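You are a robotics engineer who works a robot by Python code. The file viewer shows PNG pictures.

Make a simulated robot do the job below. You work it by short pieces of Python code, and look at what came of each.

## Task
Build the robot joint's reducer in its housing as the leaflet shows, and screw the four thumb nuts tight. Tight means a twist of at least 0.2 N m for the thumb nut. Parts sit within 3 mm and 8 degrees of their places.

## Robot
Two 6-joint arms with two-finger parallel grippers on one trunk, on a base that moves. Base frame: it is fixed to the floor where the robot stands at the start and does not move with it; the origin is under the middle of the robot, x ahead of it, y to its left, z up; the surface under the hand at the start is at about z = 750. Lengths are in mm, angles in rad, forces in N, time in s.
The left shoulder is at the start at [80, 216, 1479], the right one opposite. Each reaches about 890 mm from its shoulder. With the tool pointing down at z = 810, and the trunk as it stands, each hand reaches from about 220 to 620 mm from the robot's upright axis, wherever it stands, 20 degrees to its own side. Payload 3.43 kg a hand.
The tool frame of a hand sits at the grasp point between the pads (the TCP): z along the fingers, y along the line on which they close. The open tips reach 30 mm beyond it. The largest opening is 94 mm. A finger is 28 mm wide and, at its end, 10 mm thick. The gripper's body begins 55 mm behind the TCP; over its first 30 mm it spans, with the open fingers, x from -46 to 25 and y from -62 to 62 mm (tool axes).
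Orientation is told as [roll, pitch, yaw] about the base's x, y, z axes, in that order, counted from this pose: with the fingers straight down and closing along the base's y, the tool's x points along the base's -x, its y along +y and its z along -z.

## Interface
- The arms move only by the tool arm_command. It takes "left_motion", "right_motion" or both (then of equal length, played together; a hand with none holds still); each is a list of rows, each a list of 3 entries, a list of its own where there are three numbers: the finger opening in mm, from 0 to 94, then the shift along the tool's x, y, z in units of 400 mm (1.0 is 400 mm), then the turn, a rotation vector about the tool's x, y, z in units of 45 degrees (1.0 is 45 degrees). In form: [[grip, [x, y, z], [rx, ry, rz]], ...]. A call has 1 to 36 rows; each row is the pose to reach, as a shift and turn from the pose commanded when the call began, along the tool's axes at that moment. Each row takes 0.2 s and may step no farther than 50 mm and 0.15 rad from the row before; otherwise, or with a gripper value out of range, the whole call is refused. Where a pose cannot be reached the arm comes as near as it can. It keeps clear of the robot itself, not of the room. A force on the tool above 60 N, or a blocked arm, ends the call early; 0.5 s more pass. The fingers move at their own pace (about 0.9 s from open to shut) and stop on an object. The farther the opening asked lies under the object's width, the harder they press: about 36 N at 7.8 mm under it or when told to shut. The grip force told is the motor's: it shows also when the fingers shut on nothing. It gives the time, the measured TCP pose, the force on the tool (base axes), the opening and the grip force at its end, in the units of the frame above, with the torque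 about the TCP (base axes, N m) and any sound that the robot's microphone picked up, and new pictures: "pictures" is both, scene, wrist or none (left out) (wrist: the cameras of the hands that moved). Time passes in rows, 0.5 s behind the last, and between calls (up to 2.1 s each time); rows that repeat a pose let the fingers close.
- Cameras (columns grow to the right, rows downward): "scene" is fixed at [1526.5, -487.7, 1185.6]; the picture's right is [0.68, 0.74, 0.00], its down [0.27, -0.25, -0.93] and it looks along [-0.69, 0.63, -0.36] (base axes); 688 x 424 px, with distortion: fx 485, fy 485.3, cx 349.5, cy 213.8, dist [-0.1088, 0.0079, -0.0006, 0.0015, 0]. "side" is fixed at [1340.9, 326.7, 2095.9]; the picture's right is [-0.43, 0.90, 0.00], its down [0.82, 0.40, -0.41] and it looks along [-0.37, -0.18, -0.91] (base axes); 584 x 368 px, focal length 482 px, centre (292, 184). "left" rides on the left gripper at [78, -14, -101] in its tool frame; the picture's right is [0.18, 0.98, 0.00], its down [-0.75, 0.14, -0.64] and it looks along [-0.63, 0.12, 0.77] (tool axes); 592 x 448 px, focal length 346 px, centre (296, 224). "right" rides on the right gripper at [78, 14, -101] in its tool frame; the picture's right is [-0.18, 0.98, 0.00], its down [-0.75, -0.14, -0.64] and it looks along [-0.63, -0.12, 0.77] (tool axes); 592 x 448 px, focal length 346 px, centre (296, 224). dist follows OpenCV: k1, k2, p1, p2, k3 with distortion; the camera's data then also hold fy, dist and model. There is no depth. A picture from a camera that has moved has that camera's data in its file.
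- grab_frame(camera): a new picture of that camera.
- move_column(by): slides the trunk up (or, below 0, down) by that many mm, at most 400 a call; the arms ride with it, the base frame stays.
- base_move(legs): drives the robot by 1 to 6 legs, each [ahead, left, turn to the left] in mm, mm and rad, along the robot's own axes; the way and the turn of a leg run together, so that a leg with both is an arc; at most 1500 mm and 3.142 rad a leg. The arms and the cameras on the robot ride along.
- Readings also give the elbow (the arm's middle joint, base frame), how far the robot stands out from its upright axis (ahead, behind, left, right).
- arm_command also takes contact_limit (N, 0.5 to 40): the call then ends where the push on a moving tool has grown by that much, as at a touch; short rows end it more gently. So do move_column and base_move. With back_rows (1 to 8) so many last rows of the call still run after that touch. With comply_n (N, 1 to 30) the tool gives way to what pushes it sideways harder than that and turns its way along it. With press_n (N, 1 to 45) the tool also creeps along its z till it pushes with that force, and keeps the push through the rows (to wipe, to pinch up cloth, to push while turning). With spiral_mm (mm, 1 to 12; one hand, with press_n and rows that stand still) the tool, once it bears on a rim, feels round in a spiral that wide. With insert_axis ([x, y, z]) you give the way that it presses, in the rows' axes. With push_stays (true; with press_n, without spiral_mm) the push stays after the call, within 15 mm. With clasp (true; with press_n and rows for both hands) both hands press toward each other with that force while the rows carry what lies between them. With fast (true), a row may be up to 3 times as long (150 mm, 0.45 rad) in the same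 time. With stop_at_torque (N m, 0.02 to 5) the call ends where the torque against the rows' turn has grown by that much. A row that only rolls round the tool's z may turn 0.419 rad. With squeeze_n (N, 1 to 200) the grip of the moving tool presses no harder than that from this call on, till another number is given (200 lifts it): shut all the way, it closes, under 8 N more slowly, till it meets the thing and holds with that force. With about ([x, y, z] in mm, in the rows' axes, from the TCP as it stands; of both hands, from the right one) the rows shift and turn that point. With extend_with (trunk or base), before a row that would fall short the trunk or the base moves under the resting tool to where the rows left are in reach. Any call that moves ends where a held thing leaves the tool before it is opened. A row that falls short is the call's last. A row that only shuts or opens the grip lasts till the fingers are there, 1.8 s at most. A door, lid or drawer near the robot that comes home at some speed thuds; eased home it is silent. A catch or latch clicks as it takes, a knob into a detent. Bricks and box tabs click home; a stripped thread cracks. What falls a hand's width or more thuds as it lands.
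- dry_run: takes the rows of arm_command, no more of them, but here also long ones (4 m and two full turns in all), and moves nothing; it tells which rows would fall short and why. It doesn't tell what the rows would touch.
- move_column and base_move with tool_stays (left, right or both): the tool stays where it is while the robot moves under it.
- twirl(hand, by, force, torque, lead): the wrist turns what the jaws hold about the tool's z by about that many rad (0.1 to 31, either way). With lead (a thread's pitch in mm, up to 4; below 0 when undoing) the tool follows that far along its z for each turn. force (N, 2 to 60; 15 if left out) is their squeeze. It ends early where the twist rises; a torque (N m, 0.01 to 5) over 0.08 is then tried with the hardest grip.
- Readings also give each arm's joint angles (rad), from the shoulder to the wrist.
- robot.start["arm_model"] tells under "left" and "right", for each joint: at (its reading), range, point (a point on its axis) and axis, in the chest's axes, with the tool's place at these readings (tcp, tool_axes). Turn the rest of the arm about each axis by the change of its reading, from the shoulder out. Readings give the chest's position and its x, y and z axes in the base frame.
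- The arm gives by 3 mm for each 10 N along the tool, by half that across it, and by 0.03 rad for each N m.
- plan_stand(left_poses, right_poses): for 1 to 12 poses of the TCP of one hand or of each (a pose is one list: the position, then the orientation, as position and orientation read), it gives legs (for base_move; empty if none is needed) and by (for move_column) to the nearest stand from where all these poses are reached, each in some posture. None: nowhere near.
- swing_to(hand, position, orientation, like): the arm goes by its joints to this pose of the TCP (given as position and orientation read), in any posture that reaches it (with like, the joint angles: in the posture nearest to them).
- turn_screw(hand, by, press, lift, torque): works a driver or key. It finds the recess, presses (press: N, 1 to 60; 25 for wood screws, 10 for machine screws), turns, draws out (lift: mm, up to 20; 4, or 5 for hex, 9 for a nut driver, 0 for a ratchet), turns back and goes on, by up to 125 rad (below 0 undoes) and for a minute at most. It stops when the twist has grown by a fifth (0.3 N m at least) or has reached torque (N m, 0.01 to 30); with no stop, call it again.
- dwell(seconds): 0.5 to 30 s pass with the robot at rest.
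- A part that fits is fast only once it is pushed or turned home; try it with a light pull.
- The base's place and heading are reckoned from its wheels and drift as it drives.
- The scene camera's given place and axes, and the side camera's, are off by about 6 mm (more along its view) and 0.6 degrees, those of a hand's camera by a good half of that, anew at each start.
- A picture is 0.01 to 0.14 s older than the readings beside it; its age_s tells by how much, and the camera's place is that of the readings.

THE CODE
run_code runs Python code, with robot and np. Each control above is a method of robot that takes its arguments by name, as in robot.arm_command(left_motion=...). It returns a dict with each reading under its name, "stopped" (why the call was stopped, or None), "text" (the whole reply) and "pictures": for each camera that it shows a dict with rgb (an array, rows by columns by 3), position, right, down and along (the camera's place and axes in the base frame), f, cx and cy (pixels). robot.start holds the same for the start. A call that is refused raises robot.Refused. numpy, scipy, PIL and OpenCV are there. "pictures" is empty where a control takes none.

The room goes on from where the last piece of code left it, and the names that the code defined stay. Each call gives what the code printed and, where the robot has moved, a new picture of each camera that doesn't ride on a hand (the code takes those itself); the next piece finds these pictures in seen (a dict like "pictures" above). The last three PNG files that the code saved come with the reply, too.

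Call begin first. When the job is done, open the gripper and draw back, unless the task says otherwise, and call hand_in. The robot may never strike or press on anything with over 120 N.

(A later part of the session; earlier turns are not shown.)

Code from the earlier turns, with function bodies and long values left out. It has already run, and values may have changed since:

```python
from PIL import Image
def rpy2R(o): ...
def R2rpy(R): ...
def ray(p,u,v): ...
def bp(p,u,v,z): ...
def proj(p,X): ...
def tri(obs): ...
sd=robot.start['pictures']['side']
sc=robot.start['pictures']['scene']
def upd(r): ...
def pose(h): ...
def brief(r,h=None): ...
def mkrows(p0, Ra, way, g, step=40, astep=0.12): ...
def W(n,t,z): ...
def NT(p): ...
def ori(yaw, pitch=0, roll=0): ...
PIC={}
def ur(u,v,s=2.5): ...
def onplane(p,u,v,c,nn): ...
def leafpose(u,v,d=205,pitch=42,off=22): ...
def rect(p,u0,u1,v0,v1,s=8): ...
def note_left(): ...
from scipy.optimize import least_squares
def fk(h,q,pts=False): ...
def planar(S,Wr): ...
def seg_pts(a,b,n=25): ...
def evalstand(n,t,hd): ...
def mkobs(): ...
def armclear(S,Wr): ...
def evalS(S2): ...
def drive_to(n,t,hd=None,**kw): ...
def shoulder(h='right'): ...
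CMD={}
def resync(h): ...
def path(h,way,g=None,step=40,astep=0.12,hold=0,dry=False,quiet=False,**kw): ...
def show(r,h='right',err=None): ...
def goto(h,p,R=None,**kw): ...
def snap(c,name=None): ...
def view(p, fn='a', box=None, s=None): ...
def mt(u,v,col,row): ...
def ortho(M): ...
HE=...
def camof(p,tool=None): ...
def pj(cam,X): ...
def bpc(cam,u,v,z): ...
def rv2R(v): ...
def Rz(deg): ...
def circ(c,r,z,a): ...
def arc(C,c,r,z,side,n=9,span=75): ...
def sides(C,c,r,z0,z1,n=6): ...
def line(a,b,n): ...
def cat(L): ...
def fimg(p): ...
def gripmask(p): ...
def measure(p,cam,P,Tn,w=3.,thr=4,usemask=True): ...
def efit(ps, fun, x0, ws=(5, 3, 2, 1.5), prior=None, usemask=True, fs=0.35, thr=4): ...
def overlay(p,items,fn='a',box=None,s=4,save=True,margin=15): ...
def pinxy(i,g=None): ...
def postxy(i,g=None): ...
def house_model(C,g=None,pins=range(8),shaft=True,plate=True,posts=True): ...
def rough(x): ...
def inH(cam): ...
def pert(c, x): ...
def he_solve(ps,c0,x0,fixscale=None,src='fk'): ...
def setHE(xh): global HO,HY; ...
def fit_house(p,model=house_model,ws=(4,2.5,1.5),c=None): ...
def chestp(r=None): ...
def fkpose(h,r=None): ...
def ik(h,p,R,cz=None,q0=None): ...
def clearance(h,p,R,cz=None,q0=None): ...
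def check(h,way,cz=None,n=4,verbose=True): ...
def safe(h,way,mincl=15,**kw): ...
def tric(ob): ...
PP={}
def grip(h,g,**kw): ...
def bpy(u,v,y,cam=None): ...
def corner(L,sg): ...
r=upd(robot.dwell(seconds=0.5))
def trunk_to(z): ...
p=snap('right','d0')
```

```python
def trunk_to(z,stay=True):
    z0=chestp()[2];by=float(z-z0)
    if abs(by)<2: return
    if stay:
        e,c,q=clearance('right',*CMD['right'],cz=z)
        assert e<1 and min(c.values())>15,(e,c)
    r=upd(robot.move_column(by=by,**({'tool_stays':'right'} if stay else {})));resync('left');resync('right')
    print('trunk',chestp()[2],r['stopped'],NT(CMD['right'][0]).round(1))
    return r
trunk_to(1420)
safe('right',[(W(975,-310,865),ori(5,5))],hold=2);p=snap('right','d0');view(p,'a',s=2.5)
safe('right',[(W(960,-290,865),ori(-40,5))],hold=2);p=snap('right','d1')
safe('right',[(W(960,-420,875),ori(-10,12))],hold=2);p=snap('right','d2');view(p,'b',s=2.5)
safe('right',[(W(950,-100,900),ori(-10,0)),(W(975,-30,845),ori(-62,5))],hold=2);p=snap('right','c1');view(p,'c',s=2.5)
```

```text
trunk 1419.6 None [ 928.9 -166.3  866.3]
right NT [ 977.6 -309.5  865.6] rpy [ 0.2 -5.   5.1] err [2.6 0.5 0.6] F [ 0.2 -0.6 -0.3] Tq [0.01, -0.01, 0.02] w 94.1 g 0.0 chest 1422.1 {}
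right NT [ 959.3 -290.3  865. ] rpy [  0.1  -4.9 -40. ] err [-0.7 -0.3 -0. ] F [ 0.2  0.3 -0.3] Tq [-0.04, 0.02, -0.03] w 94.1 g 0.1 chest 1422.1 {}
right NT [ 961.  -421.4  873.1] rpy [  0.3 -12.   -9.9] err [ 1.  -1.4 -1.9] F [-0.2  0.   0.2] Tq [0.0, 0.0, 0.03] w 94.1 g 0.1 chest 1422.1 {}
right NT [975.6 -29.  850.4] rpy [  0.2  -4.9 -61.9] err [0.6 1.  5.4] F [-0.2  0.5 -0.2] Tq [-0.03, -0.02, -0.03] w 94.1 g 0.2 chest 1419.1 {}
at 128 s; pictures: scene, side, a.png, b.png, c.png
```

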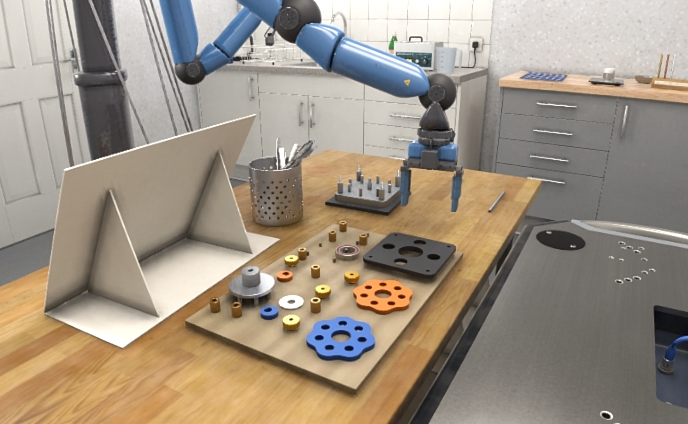

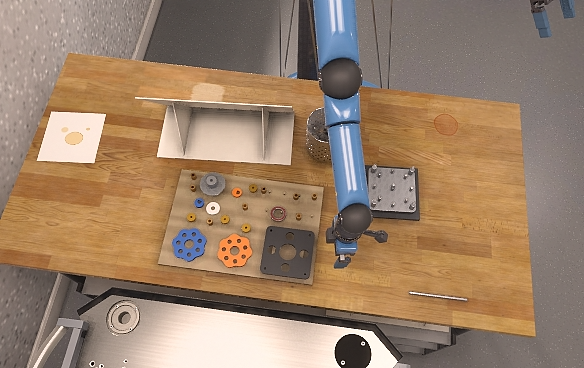

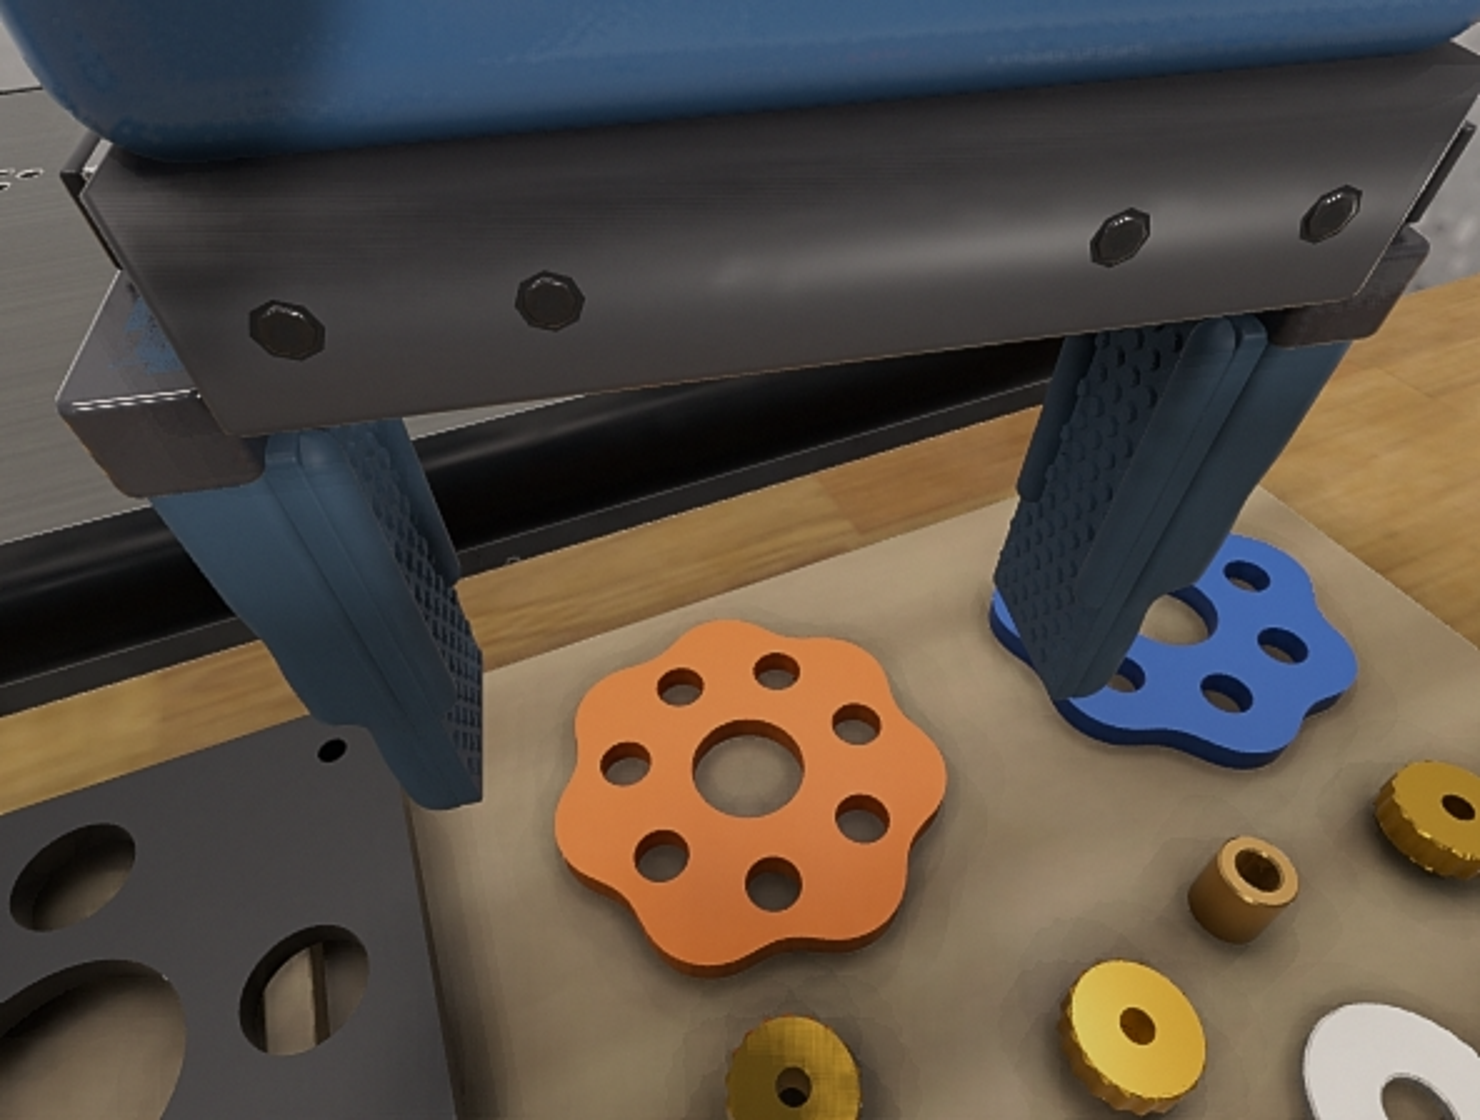

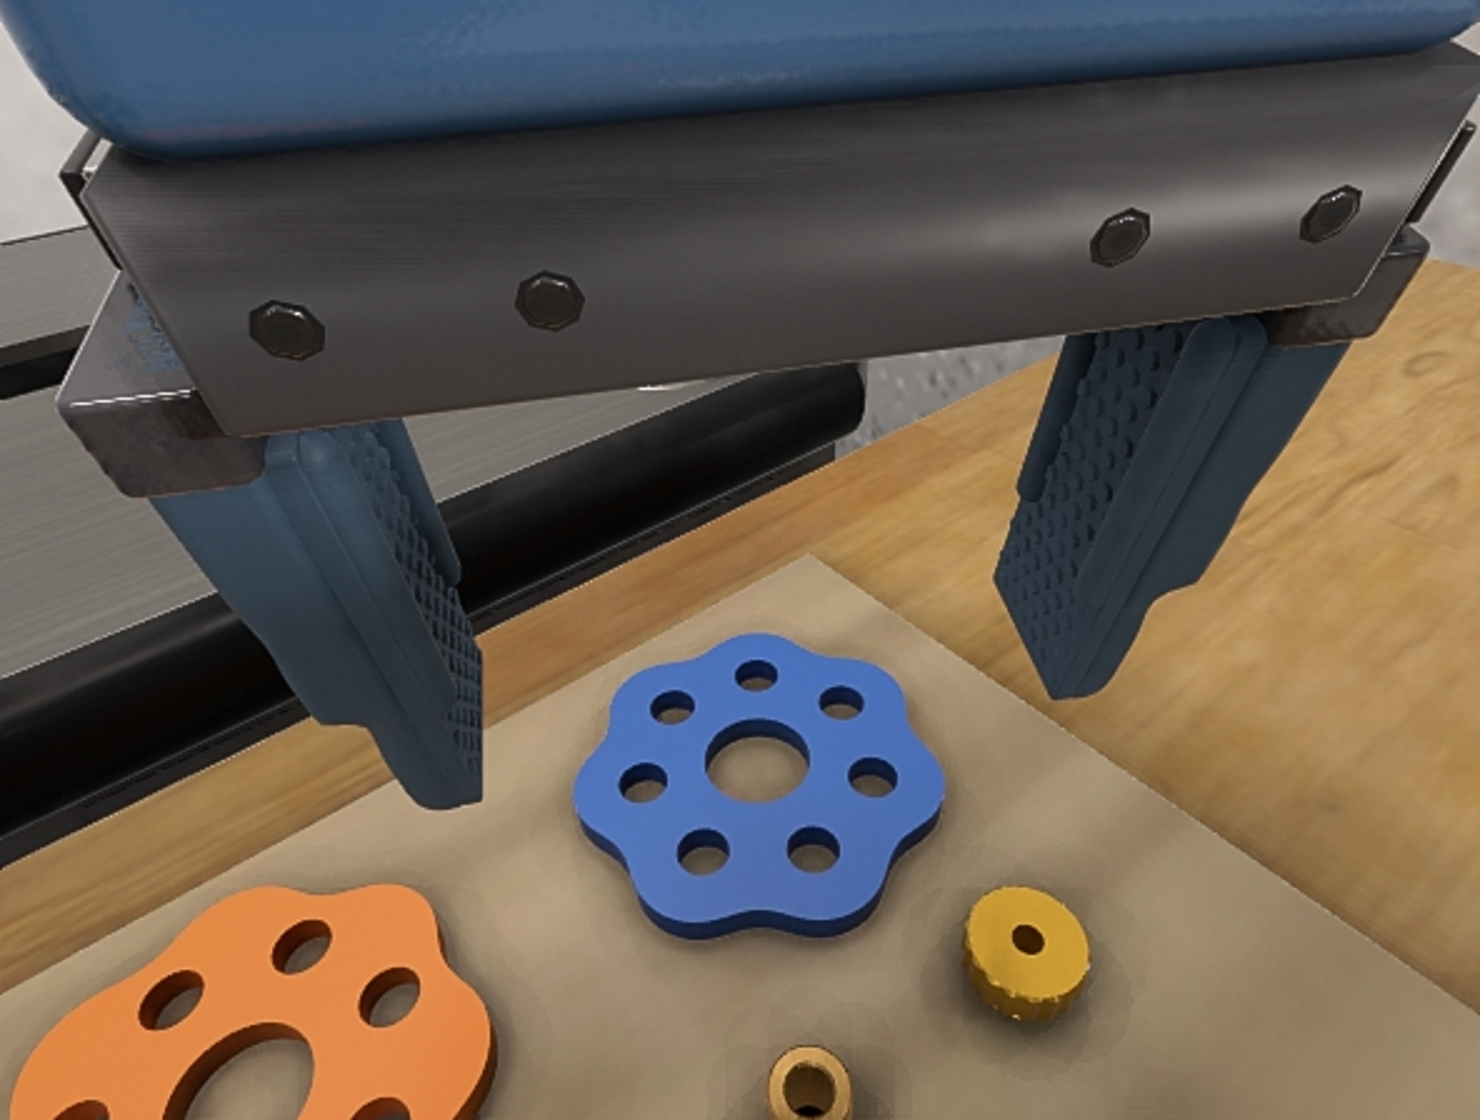

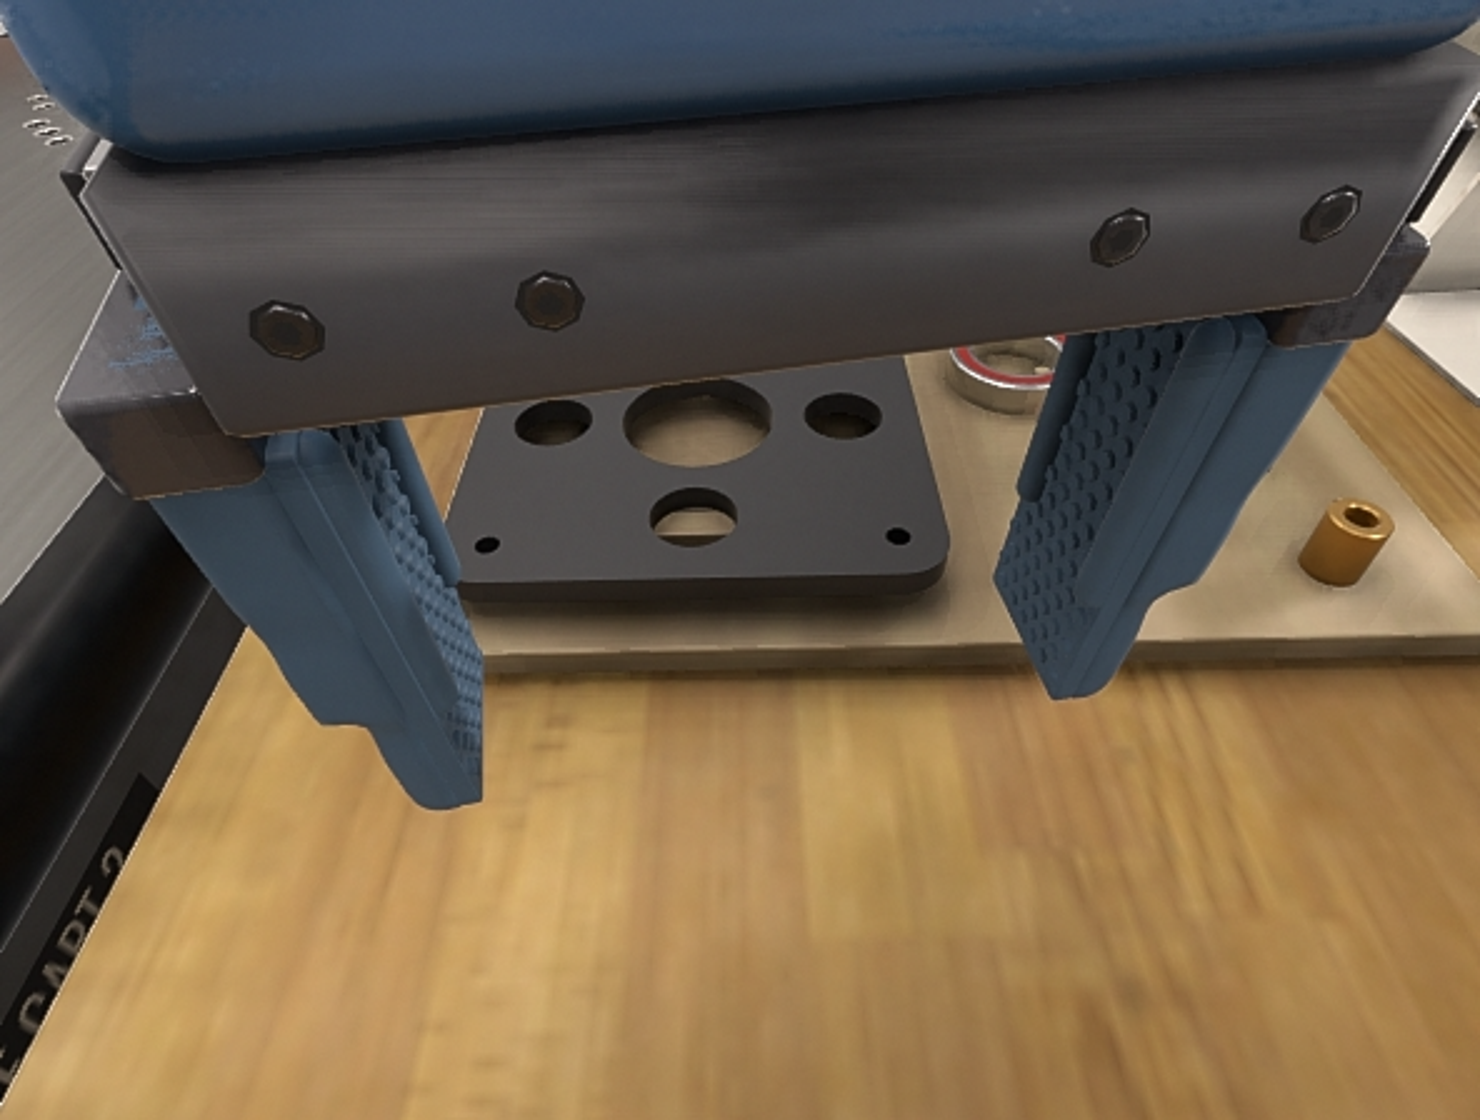

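```python
D=dict(e=3.,rr=8.3,rc=14.2,Rh=30.,rh=6.6,th=8.)
def cyc(t,d=None):
    d=d or D;e=d['e'];x=55*np.cos(t)-e*np.cos(8*t);y=55*np.sin(t)-e*np.sin(8*t)
    dx=-55*np.sin(t)+8*e*np.sin(8*t);dy=55*np.cos(t)-8*e*np.cos(8*t);n=np.hypot(dx,dy);dx,dy=dx/n,dy/n
    return np.stack([x-d['rr']*dy,y+d['rr']*dx,0*t],-1),np.stack([dx,dy,0*t],-1)
def disc_local(C,blue,d=None,n=126,outline=True):
    # origin: centre of the top face; a valley at angle 0
    d=d or D;a=np.linspace(0,2*np.pi,n,endpoint=False);L=[cyc(a,d)] if outline else []
    L.append(circ((0,0),d['rc'],0.,np.linspace(0,2*np.pi,28,endpoint=False)))
    for k in range(7):
        b=2*np.pi*(k+(0.5 if blue else 0))/7;L.append(circ((d['Rh']*np.cos(b),d['Rh']*np.sin(b)),d['rh'],0.,np.linspace(0,2*np.pi,12,endpoint=False)))
    return cat(L)
def disc_bottom(C,d=None):
    d=d or D;return cat([arc(C,(0,0),d['rc'],-d['th'],'far',10,50)])
def tolocal(cam,o,R): return R.T@(cam[0]-o),R.T@cam[1]
def shifted(cam,x): return cam[0]+x[:3],cam[1]
def bpr(k,u,v,s,z): return bpc(camof(PIC[k]),*ur(u,v,s),z)
cO=bpr('d0',748,768,2.5,769);hO=bpr('d0',773,884,2.5,769);aO=np.degrees(np.arctan2(*(hO-cO)[1::-1]));print(NT(cO),aO,np.linalg.norm(hO-cO))
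ks=['d0','d1','t1'];dk=['e','rr','rc','Rh','rh','th']
def fun(x):
    d=dict(zip(dk,x[4:10]));o=[]
    for j,k in enumerate(ks):
        cm=tolocal(shifted(camof(PIC[k]),x[10+3*j:]),x[:3],Rz(x[3]));o.append((cm,*cat([disc_local(cm[0],False,d),disc_bottom(cm[0],d)])))
    return o
x,info=efit([PIC[k] for k in ks],fun,[*cO,aO,*[D[k] for k in dk],*np.zeros(9)],ws=(6,4,2.5,1.5,1.5),prior=lambda x:x[10:]*0.4)
print(NT(x[:3]),x[3],dict(zip(dk,x[4:10].round(2))),x[10:],info)
overlay(PIC['d0'],fun(x)[:1],'a',s=6)
xO=x.copy()
```

```text
[1003.499 -316.676  769.   ] -174.94761421945924 30.41243575087037
[1005.513 -317.505  766.744] -174.78082308419283 {'e': np.float64(2.98), 'rr': np.float64(8.19), 'rc': np.float64(14.25), 'Rh': np.float64(31.24), 'rh': np.float64(6.46), 'th': np.float64(7.71)} [ 0.087 -0.009  0.373  0.132  0.334 -0.082 -0.23  -0.32  -3.012] {'n': 726, 'N': 744, 'med': 0.14, 'inl': 0.99, 'sd': array([1.237, 0.674, 1.728, 0.05 , 0.041, 0.351, 0.121, 0.251, 0.057, 0.176, 0.626, 0.662, 0.809, 0.648, 0.824, 0.804, 0.744, 0.745, 0.949])}
at 128 s; pictures: a.png
```

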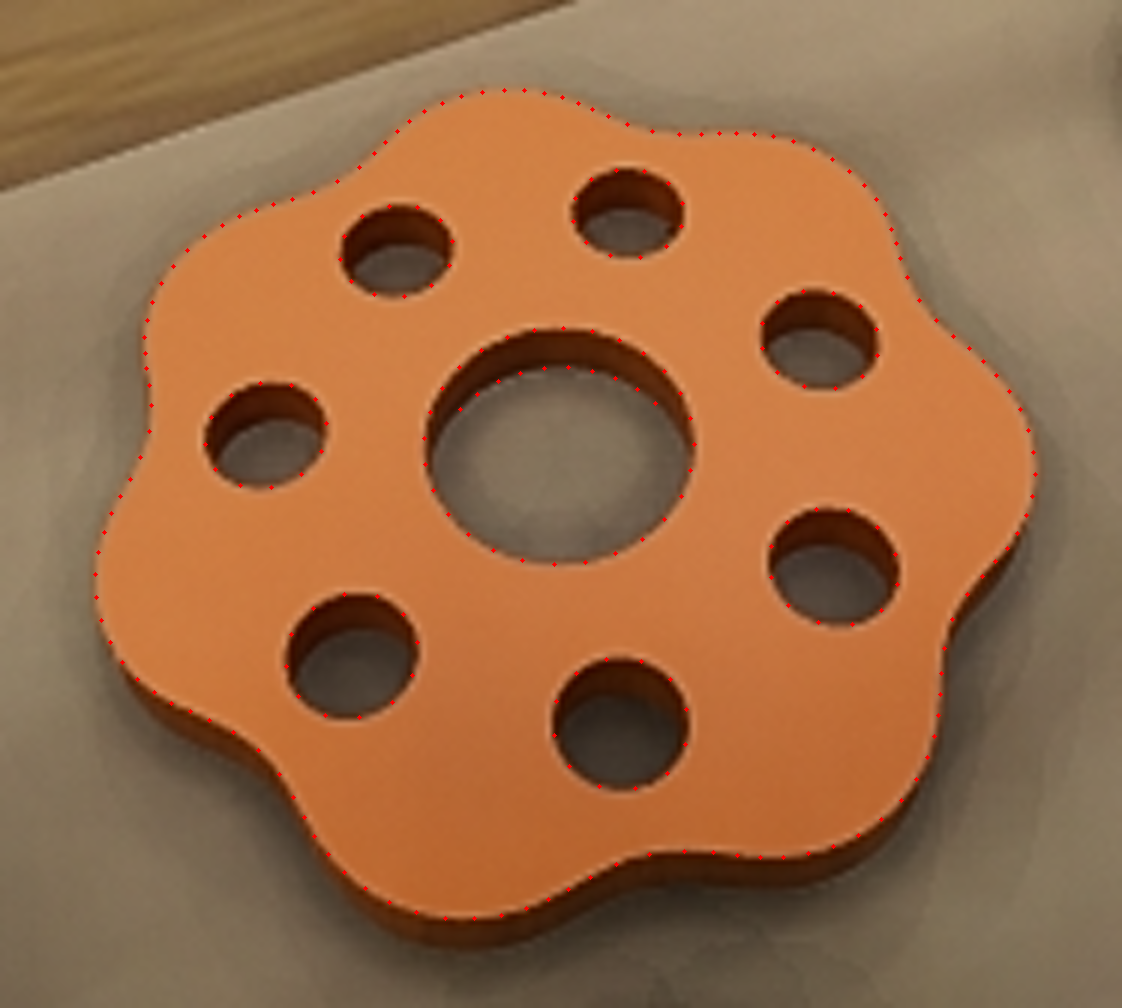

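```python
D.update(e=3.,rr=8.4,rc=14.2,Rh=31.,rh=6.45,th=8.)
prof=cyc(np.linspace(0,2*np.pi,2800,endpoint=False))[0]
print('rows: angle of closing axis from valley; cols: pad centre offset')
offs=[0,4,8,10,12,14,16,18,20,22,24,28]
print('     ',offs)
for a in np.arange(0,26,2.571):
    Q=prof@Rz(a);row=[]
    for o in offs:
        m=np.abs(Q[:,1]-o)<=14;S_=Q[m];i,j=S_[:,0].argmax(),S_[:,0].argmin()
        row.append(f'{S_[i,0]-S_[j,0]:.1f}({S_[i,1]:.0f},{S_[j,1]:.0f})')
    print(f'{a:5.1f}',' '.join(row))
CV=dict(a=70.,cr=14.,rc=24.,Rw=46.,rw=13.,S=56.,rs=3.3,th=8.)
def cover_local(C,d=None,bottom=True):
    d=d or CV;L=[];full=lambda n:np.linspace(0,2*np.pi,n,endpoint=False)
    for k in range(4):
        Rk=Rz(90*k);b=d['a']-d['cr'];L.append(line(Rk@[d['a'],-b,0],Rk@[d['a'],b,0],14))
        L.append(circ(Rk@[b,b,0],d['cr'],0.,np.radians(90*k+np.linspace(15,75,4))))
        L.append(circ(Rk@[d['Rw'],0,0],d['rw'],0.,full(16)));L.append(circ(Rk@[d['S'],d['S'],0],d['rs'],0.,full(8)))
        if bottom: L.append(arc(C,Rk@[d['Rw'],0,0],d['rw'],-d['th'],'far',5,35))
    L.append(circ((0,0),d['rc'],0.,full(32)))
    if bottom: L.append(arc(C,(0,0),d['rc'],-d['th'],'far',10,45))
    return cat(L)
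cc_=bpr('c0',575,490,2,778);hh=bpr('c0',786,610,2,778);aC=np.degrees(np.arctan2(*(hh-cc_)[1::-1]))+135;print(NT(cc_),aC,np.linalg.norm(hh-cc_))
ks=['c0','t0','c1'];ck=['a','cr','rc','Rw','rw','rs','th']
def fun(x):
    d=dict(CV);d.update(zip(ck,x[4:11]));o=[]
    for j,k in enumerate(ks):
        cm=tolocal(shifted(camof(PIC[k]),x[11+3*j:]),x[:3],Rz(x[3]));o.append((cm,*cover_local(cm[0],d)))
    return o
x,info=efit([PIC[k] for k in ks],fun,[*PP['cover'],aC,*[CV[k] for k in ck],*np.zeros(9)],ws=(6,4,2.5,1.5,1.5),prior=lambda x:x[11:]*0.4,thr=2.5)
print(NT(x[:3]),x[3],dict(zip(ck,x[4:11].round(2))),x[11:],info);xC=x.copy()
overlay(PIC['c0'],fun(x)[:1],'a',s=4);overlay(PIC['c1'],fun(x)[2:],'b',s=4)
```

```text
rows: angle of closing axis from valley; cols: pad centre offset
      [0, 4, 8, 10, 12, 14, 16, 18, 20, 22, 24, 28]
  0.0 96.0(14,0) 96.0(14,0) 96.0(14,0) 96.0(14,0) 96.0(14,0) 96.0(14,0) 95.8(14,2) 95.5(14,4) 94.8(14,6) 93.9(14,8) 92.7(14,10) 89.2(14,14)
  2.6 96.5(13,2) 96.5(13,2) 96.5(13,2) 96.5(13,2) 96.5(13,2) 96.5(13,2) 96.5(13,2) 96.3(13,4) 95.9(13,6) 95.2(13,8) 94.2(13,10) 91.0(14,14)
  5.1 97.0(12,3) 97.0(12,3) 97.0(12,3) 97.0(12,3) 97.0(12,3) 97.0(12,3) 97.0(12,3) 96.9(12,4) 96.7(12,6) 96.2(12,8) 95.4(12,10) 92.6(14,14)
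  7.7 97.3(10,4) 97.3(10,4) 97.3(10,4) 97.3(10,4) 97.3(10,4) 97.3(10,4) 97.3(10,4) 97.3(10,4) 97.2(10,6) 96.9(10,8) 96.3(10,10) 93.8(14,14)
 10.3 97.5(9,6) 97.5(9,6) 97.5(9,6) 97.5(9,6) 97.5(9,6) 97.5(9,6) 97.5(9,6) 97.5(9,6) 97.5(9,6) 97.4(9,8) 96.9(10,10) 94.5(14,14)
 12.9 97.6(7,7) 97.6(7,7) 97.6(7,7) 97.6(7,7) 97.6(7,7) 97.6(7,7) 97.6(7,7) 97.6(7,7) 97.6(7,7) 97.5(8,8) 97.1(10,10) 94.7(14,14)
 15.4 97.5(6,9) 97.5(6,9) 97.5(6,9) 97.5(6,9) 97.5(6,9) 97.5(6,9) 97.5(6,9) 97.5(6,9) 97.5(6,9) 97.4(8,9) 96.9(10,10) 94.5(14,14)
 18.0 97.3(4,10) 97.3(4,10) 97.3(4,10) 97.3(4,10) 97.3(4,10) 97.3(4,10) 97.3(4,10) 97.3(4,10) 97.2(6,10) 96.9(8,10) 96.3(10,10) 93.8(14,14)
 20.6 97.0(3,12) 97.0(3,12) 97.0(3,12) 97.0(3,12) 97.0(3,12) 97.0(3,12) 97.0(3,12) 96.9(4,12) 96.7(6,12) 96.2(8,12) 95.4(10,12) 92.6(14,14)
 23.1 96.5(2,13) 96.5(2,13) 96.5(2,13) 96.5(2,13) 96.5(2,13) 96.5(2,13) 96.5(2,13) 96.3(4,13) 95.9(6,13) 95.2(8,13) 94.2(10,13) 91.0(14,14)
 25.7 96.0(0,14) 96.0(0,14) 96.0(0,14) 96.0(0,14) 96.0(0,14) 96.0(0,14) 95.8(2,14) 95.5(4,14) 94.8(6,14) 93.9(8,14) 92.7(10,14) 89.2(14,14)
[ 990.541 -166.195  778.   ] 19.384934132377666 78.84580348833242
[ 991.47  -165.992  780.168] 18.10668132381441 {'a': np.float64(69.98), 'cr': np.float64(14.15), 'rc': np.float64(23.87), 'Rw': np.float64(46.02), 'rw': np.float64(12.33), 'rs': np.float64(3.23), 'th': np.float64(7.68)} [ 0.472  0.621  0.371  0.052  0.024  0.124 -1.193 -0.836 -0.967] {'n': 584, 'N': 690, 'med': 0.14, 'inl': 0.98, 'sd': array([0.85 , 0.899, 0.833, 0.033, 0.069, 0.264, 0.055, 0.063, 0.039, 0.047, 0.153, 0.845, 0.899, 0.817, 0.841, 0.898, 0.811, 0.849, 0.931, 0.833])}
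at 128 s; pictures: a.png, b.png
```

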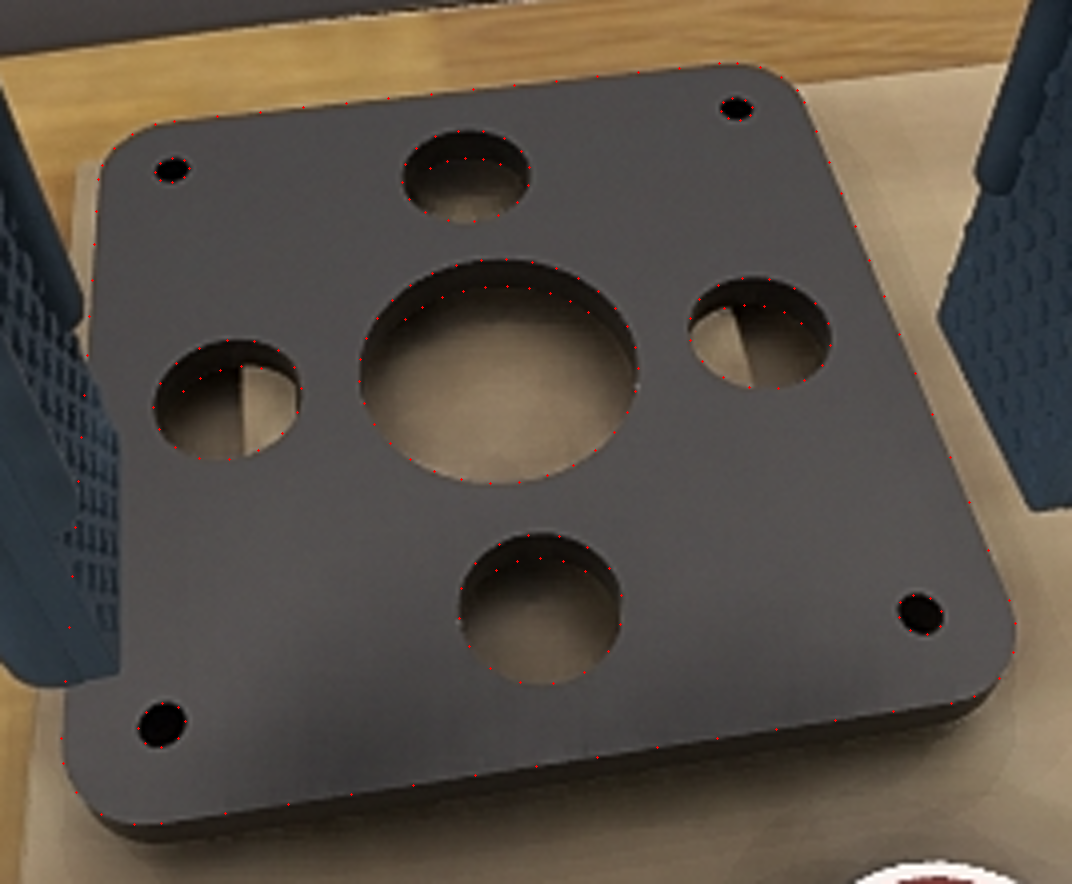

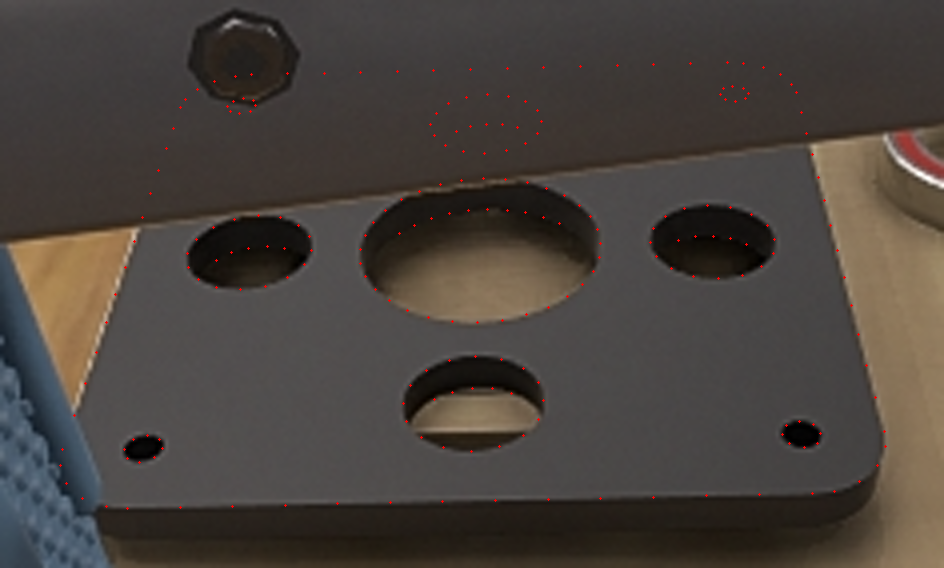

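```python
CV.update(rc=23.87,rw=12.35,rs=3.25)
Q=prof@Rz(-180/7*0+0)
# symmetric chord: x toward a valley, closing along y
m=(prof[:,1]>0)
xs=np.arange(-36,4,2.);print(np.array([[x,prof[m&(np.abs(prof[:,0]-x)<0.15),1].max()] for x in xs]).T.round(1))
full=lambda n:np.linspace(0,2*np.pi,n,endpoint=False)
def ring_local(C,ro,ri,h,ch=0.,hole=(0,0),bottom=True):
    # origin: centre of the top face
    c=np.zeros(2);L=[arc(C,c,ro-ch*0.3,-ch*0.5,'far',13,80),circ(hole,ri,0.,full(14))]
    if ch==0: L.append(arc(C,c,ro,0.,'near',11,70))
    if h>5: L.append(sides(C,c,ro,-h+1,-1.5,max(2,int(h/3))))
    if bottom: L.append(arc(C,c,ro,-h,'near',11,70))
    return cat(L)
def fitring(name,ks,X0,dims,ch=0.,hole=False,fn=None):
    def fun(x):
        o=[]
        for j,k in enumerate(ks):
            cm=tolocal(shifted(camof(PIC[k]),x[8+3*j:]),x[:3],np.eye(3));o.append((cm,*ring_local(cm[0],*x[3:6],ch=ch,hole=x[6:8] if hole else (0,0))))
        return o
    x,info=efit([PIC[k] for k in ks],fun,[*X0,*dims,*(hole or (0,0)),*np.zeros(3*len(ks))],ws=(5,3,2,1.5),prior=lambda x:np.r_[x[8:]*0.5,(x[2]-x[5]-760)*1.0,x[6:8]*.01])
    print(name,NT(x[:3]).round(1),'ro ri h',x[3:6].round(2),'hole',x[6:8].round(2),info['n'],info['med'],info['inl'])
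    im=overlay(PIC[ks[0]],fun(x)[:1],save=False,s=7,margin=6)
    return x,im
ims=[]
ims.append(fitring('r8',['d0','t1','t2'],W(927.5,-400,781),(8,4.3,20),ch=.7)[1])
ims.append(fitring('r7',['c0','t4','t0'],W(881.7,-149,781),(8,4.3,20),ch=.7)[1])
ims.append(fitring('n3',['d0','t1','t2'],W(918.3,-361,772),(13,3,12))[1])
ims.append(fitring('n2',['d2','t1','t2'],W(925,-461,772),(13,3,12))[1])
ims.append(fitring('wash',['t1','t2','t3'],W(885,-404,763),(20,6.5,2))[1])
ims.append(fitring('bear',['t4','t3','c0'],W(878.4,-209.6,771),(23.5,15,10))[1])
def tile(ims,fn='a',cols=3):
    H=max(i.shape[0] for i in ims);Wd=max(i.shape[1] for i in ims);rows=(len(ims)+cols-1)//cols
    o=np.zeros((H*rows,Wd*cols,3),np.uint8)
    for k,i in enumerate(ims): o[(k//cols)*H:(k//cols)*H+i.shape[0],(k%cols)*Wd:(k%cols)*Wd+i.shape[1]]=i
    Image.fromarray(o).save(fn+'.png')
tile(ims)
```

```text
[[-36.  -34.  -32.  -30.  -28.  -26.  -24.  -22.  -20.  -18.  -16.  -14.  -12.  -10.   -8.   -6.   -4.   -2.    0.    2. ]
 [ 32.3  35.8  37.9  39.5  40.7  41.5  42.1  42.4  42.5  42.4  42.2  42.1  42.2  42.5  43.   43.9  45.   46.2  47.2  48. ]]
Traceback (most recent call last):
  File "code39", line 26, in <module>
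    ims.append(fitring('r8',['d0','t1','t2'],W(927.5,-400,781),(8,4.3,20),ch=.7)[1])
               ~~~~~~~^^^^^^^^^^^^^^^^^^^^^^^^^^^^^^^^^^^^^^^^^^^^^^^^^^^^^^^^^^
  File "code39", line 21, in fitring
    x,info=efit([PIC[k] for k in ks],fun,[*X0,*dims,*(hole or (0,0)),*np.zeros(3*len(ks))],ws=(5,3,2,1.5),prior=lambda x:np.r_[x[8:]*0.5,(x[2]-x[5]-760)*1.0,x[6:8]*.01])
           ~~~~^^^^^^^^^^^^^^^^^^^^^^^^^^^^^^^^^^^^^^^^^^^^^^^^^^^^^^^^^^^^^^^^^^^^^^^^^^^^^^^^^^^^^^^^^^^^^^^^^^^^^^^^^^^^^^^^^^^^^^^^^^^^^^^^^^^^^^^^^^^^^^^^^^^^^^^^^^
  File "code23", line 63, in efit
    s=least_squares(res,x,loss='cauchy',f_scale=max(fs,w/5),x_scale='jac',max_nfev=25);x=s.x
  File "code23", line 60, in res
    o=[(((pj(m[0],m[1])-q)*nr).sum(1)*wt) for m,(q,nr,wt) in zip(fun(x),M)]
          ~~~~~~~~~~~~~^~
ValueError: operands could not be broadcast together with shapes (58,2) (50,2)
at 128 s; pictures: none, as the robot has not moved
```

```python
def ring_local(C,ro,ri,h,ch=0.,hole=(0,0),bottom=True,ns=4):
    c=np.zeros(2);L=[arc(C,c,ro-ch*0.3,-ch*0.5,'far',13,80),circ(hole,ri,0.,full(14))]
    if ch==0: L.append(arc(C,c,ro,0.,'near',11,70))
    if ns: L.append(sides(C,c,ro,-h*0.9,-h*0.15,ns))
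    if bottom: L.append(arc(C,c,ro,-h,'near',11,70))
    return cat(L)
def tile(ims,fn='a',cols=3):
    H=max(i.shape[0] for i in ims);Wd=max(i.shape[1] for i in ims);rows=(len(ims)+cols-1)//cols
    o=np.zeros((H*rows,Wd*cols,3),np.uint8)
    for k,i in enumerate(ims): o[(k//cols)*H:(k//cols)*H+i.shape[0],(k%cols)*Wd:(k%cols)*Wd+i.shape[1]]=i
    Image.fromarray(o).save(fn+'.png')
ims=[]
ims.append(fitring('r8',['d0','t1','t2'],W(927.5,-400,781),(8,4.3,20),ch=.7)[1])
ims.append(fitring('r7',['c0','t4','t0'],W(881.7,-149,781),(8,4.3,20),ch=.7)[1])
ims.append(fitring('n3',['d0','t1','t2'],W(918.3,-361,772),(13,3,12))[1])
ims.append(fitring('n2',['d2','t1','t2'],W(925,-461,772),(13,3,12))[1])
ims.append(fitring('wash',['t1','t2','t3'],W(885,-404,763),(20,6.5,2))[1])
ims.append(fitring('bear',['t4','t3','c0'],W(878.4,-209.6,771),(23.5,15,10))[1])
tile(ims)
```

```text
r8 [ 930.5 -403.5  775.6] ro ri h [ 7.84  5.91 15.53] hole [ 0. -0.] 118 0.23 0.73
r7 [ 881.3 -148.9  780.8] ro ri h [ 7.66  4.78 20.8 ] hole [0. 0.] 97 0.16 0.9
n3 [ 916.3 -360.   780.4] ro ri h [12.12  3.21 20.44] hole [ 0. -0.] 158 0.16 0.94
n2 [ 923.8 -459.2  777. ] ro ri h [12.19  3.19 16.97] hole [0. 0.] 161 0.18 0.88
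wash [ 884.9 -406.   760. ] ro ri h [20.3   6.61 -0.  ] hole [0. 0.] 171 0.14 0.99
bear [ 879.  -209.7  771.3] ro ri h [22.53 16.44 11.32] hole [ 0. -0.] 136 0.3 0.76
at 128 s; pictures: a.png
```

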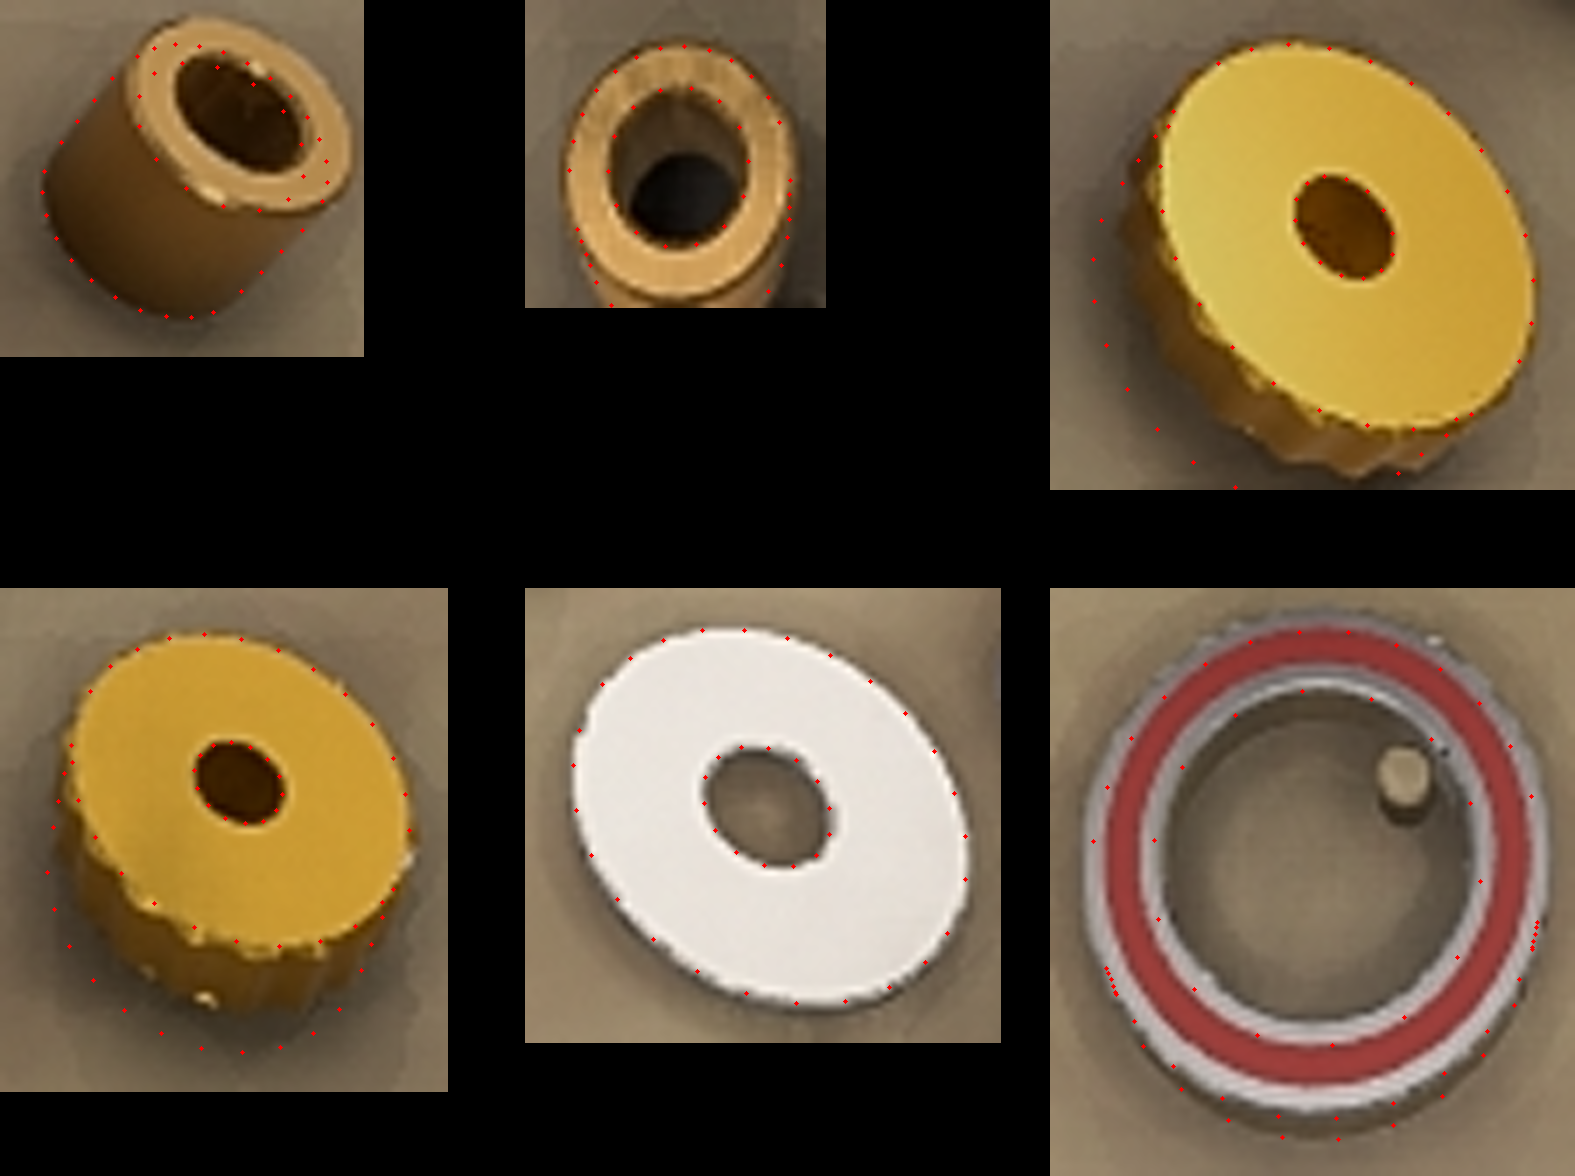

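```python
safe('right',[(W(900,-100,950),ori(-62,0))],quiet=True)
trunk_to(1490)
def oriv(yaw,pitch): return ori(yaw,pitch)
safe('right',[(W(800,-250,1010),ori(-120,10)),(W(770,-280,1040),ori(-150,25))],hold=2);p=snap('right','s0');view(p,'a')
safe('right',[(W(780,-180,1060),ori(-150,25))],hold=2);p=snap('right','s1');view(p,'b')
safe('right',[(W(780,-420,1060),ori(-140,25))],hold=2);p=snap('right','s2');view(p,'c')
```

```text
trunk 1489.6 None [901.  -99.3 953.6]
ikerr 78.2 worst {'upper': 125, 'fore': 72, 'wrist': 142, 'hand': 45, 'cam': 211} q [ 1.1   0.25  0.    1.51 -0.24 -2.01  2.59]
Traceback (most recent call last):
  File "code41", line 5, in <module>
    safe('right',[(W(800,-250,1010),ori(-120,10)),(W(770,-280,1040),ori(-150,25))],hold=2);p=snap('right','s0');view(p,'a')
    ~~~~^^^^^^^^^^^^^^^^^^^^^^^^^^^^^^^^^^^^^^^^^^^^^^^^^^^^^^^^^^^^^^^^^^^^^^^^^^^^^^^^^^
  File "code29", line 39, in safe
    check(h,way);raise RuntimeError('unsafe')
                 ^^^^^^^^^^^^^^^^^^^^^^^^^^^^
RuntimeError: unsafe
at 131 s; pictures: scene, side
```

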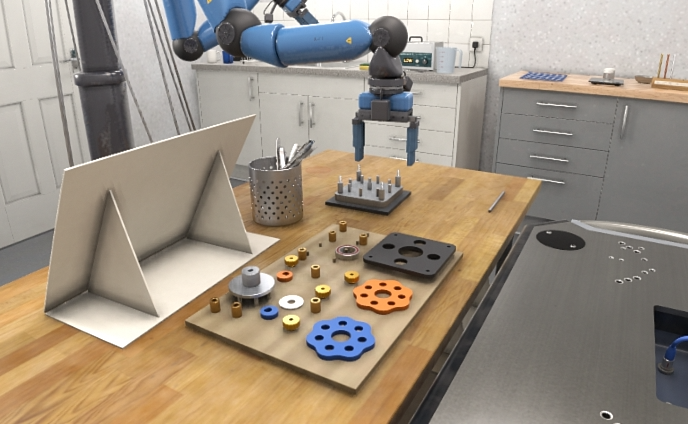

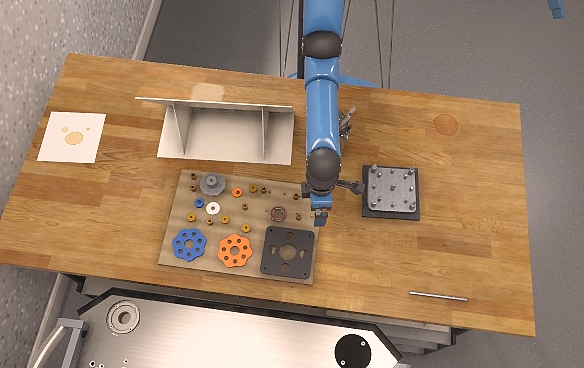

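```python
Image.fromarray(sc['rgb'][140:400,170:480]).resize((1550,1300),Image.BICUBIC).save('a.png')
Image.fromarray(sc['rgb'][100:250,40:330]).resize((1450,750),Image.BICUBIC).save('b.png')
Image.fromarray(sd['rgb'][85:175,125:365]).resize((1440,540),Image.BICUBIC).save('c.png')
```

```text
at 131 s; pictures: a.png, b.png, c.png
```

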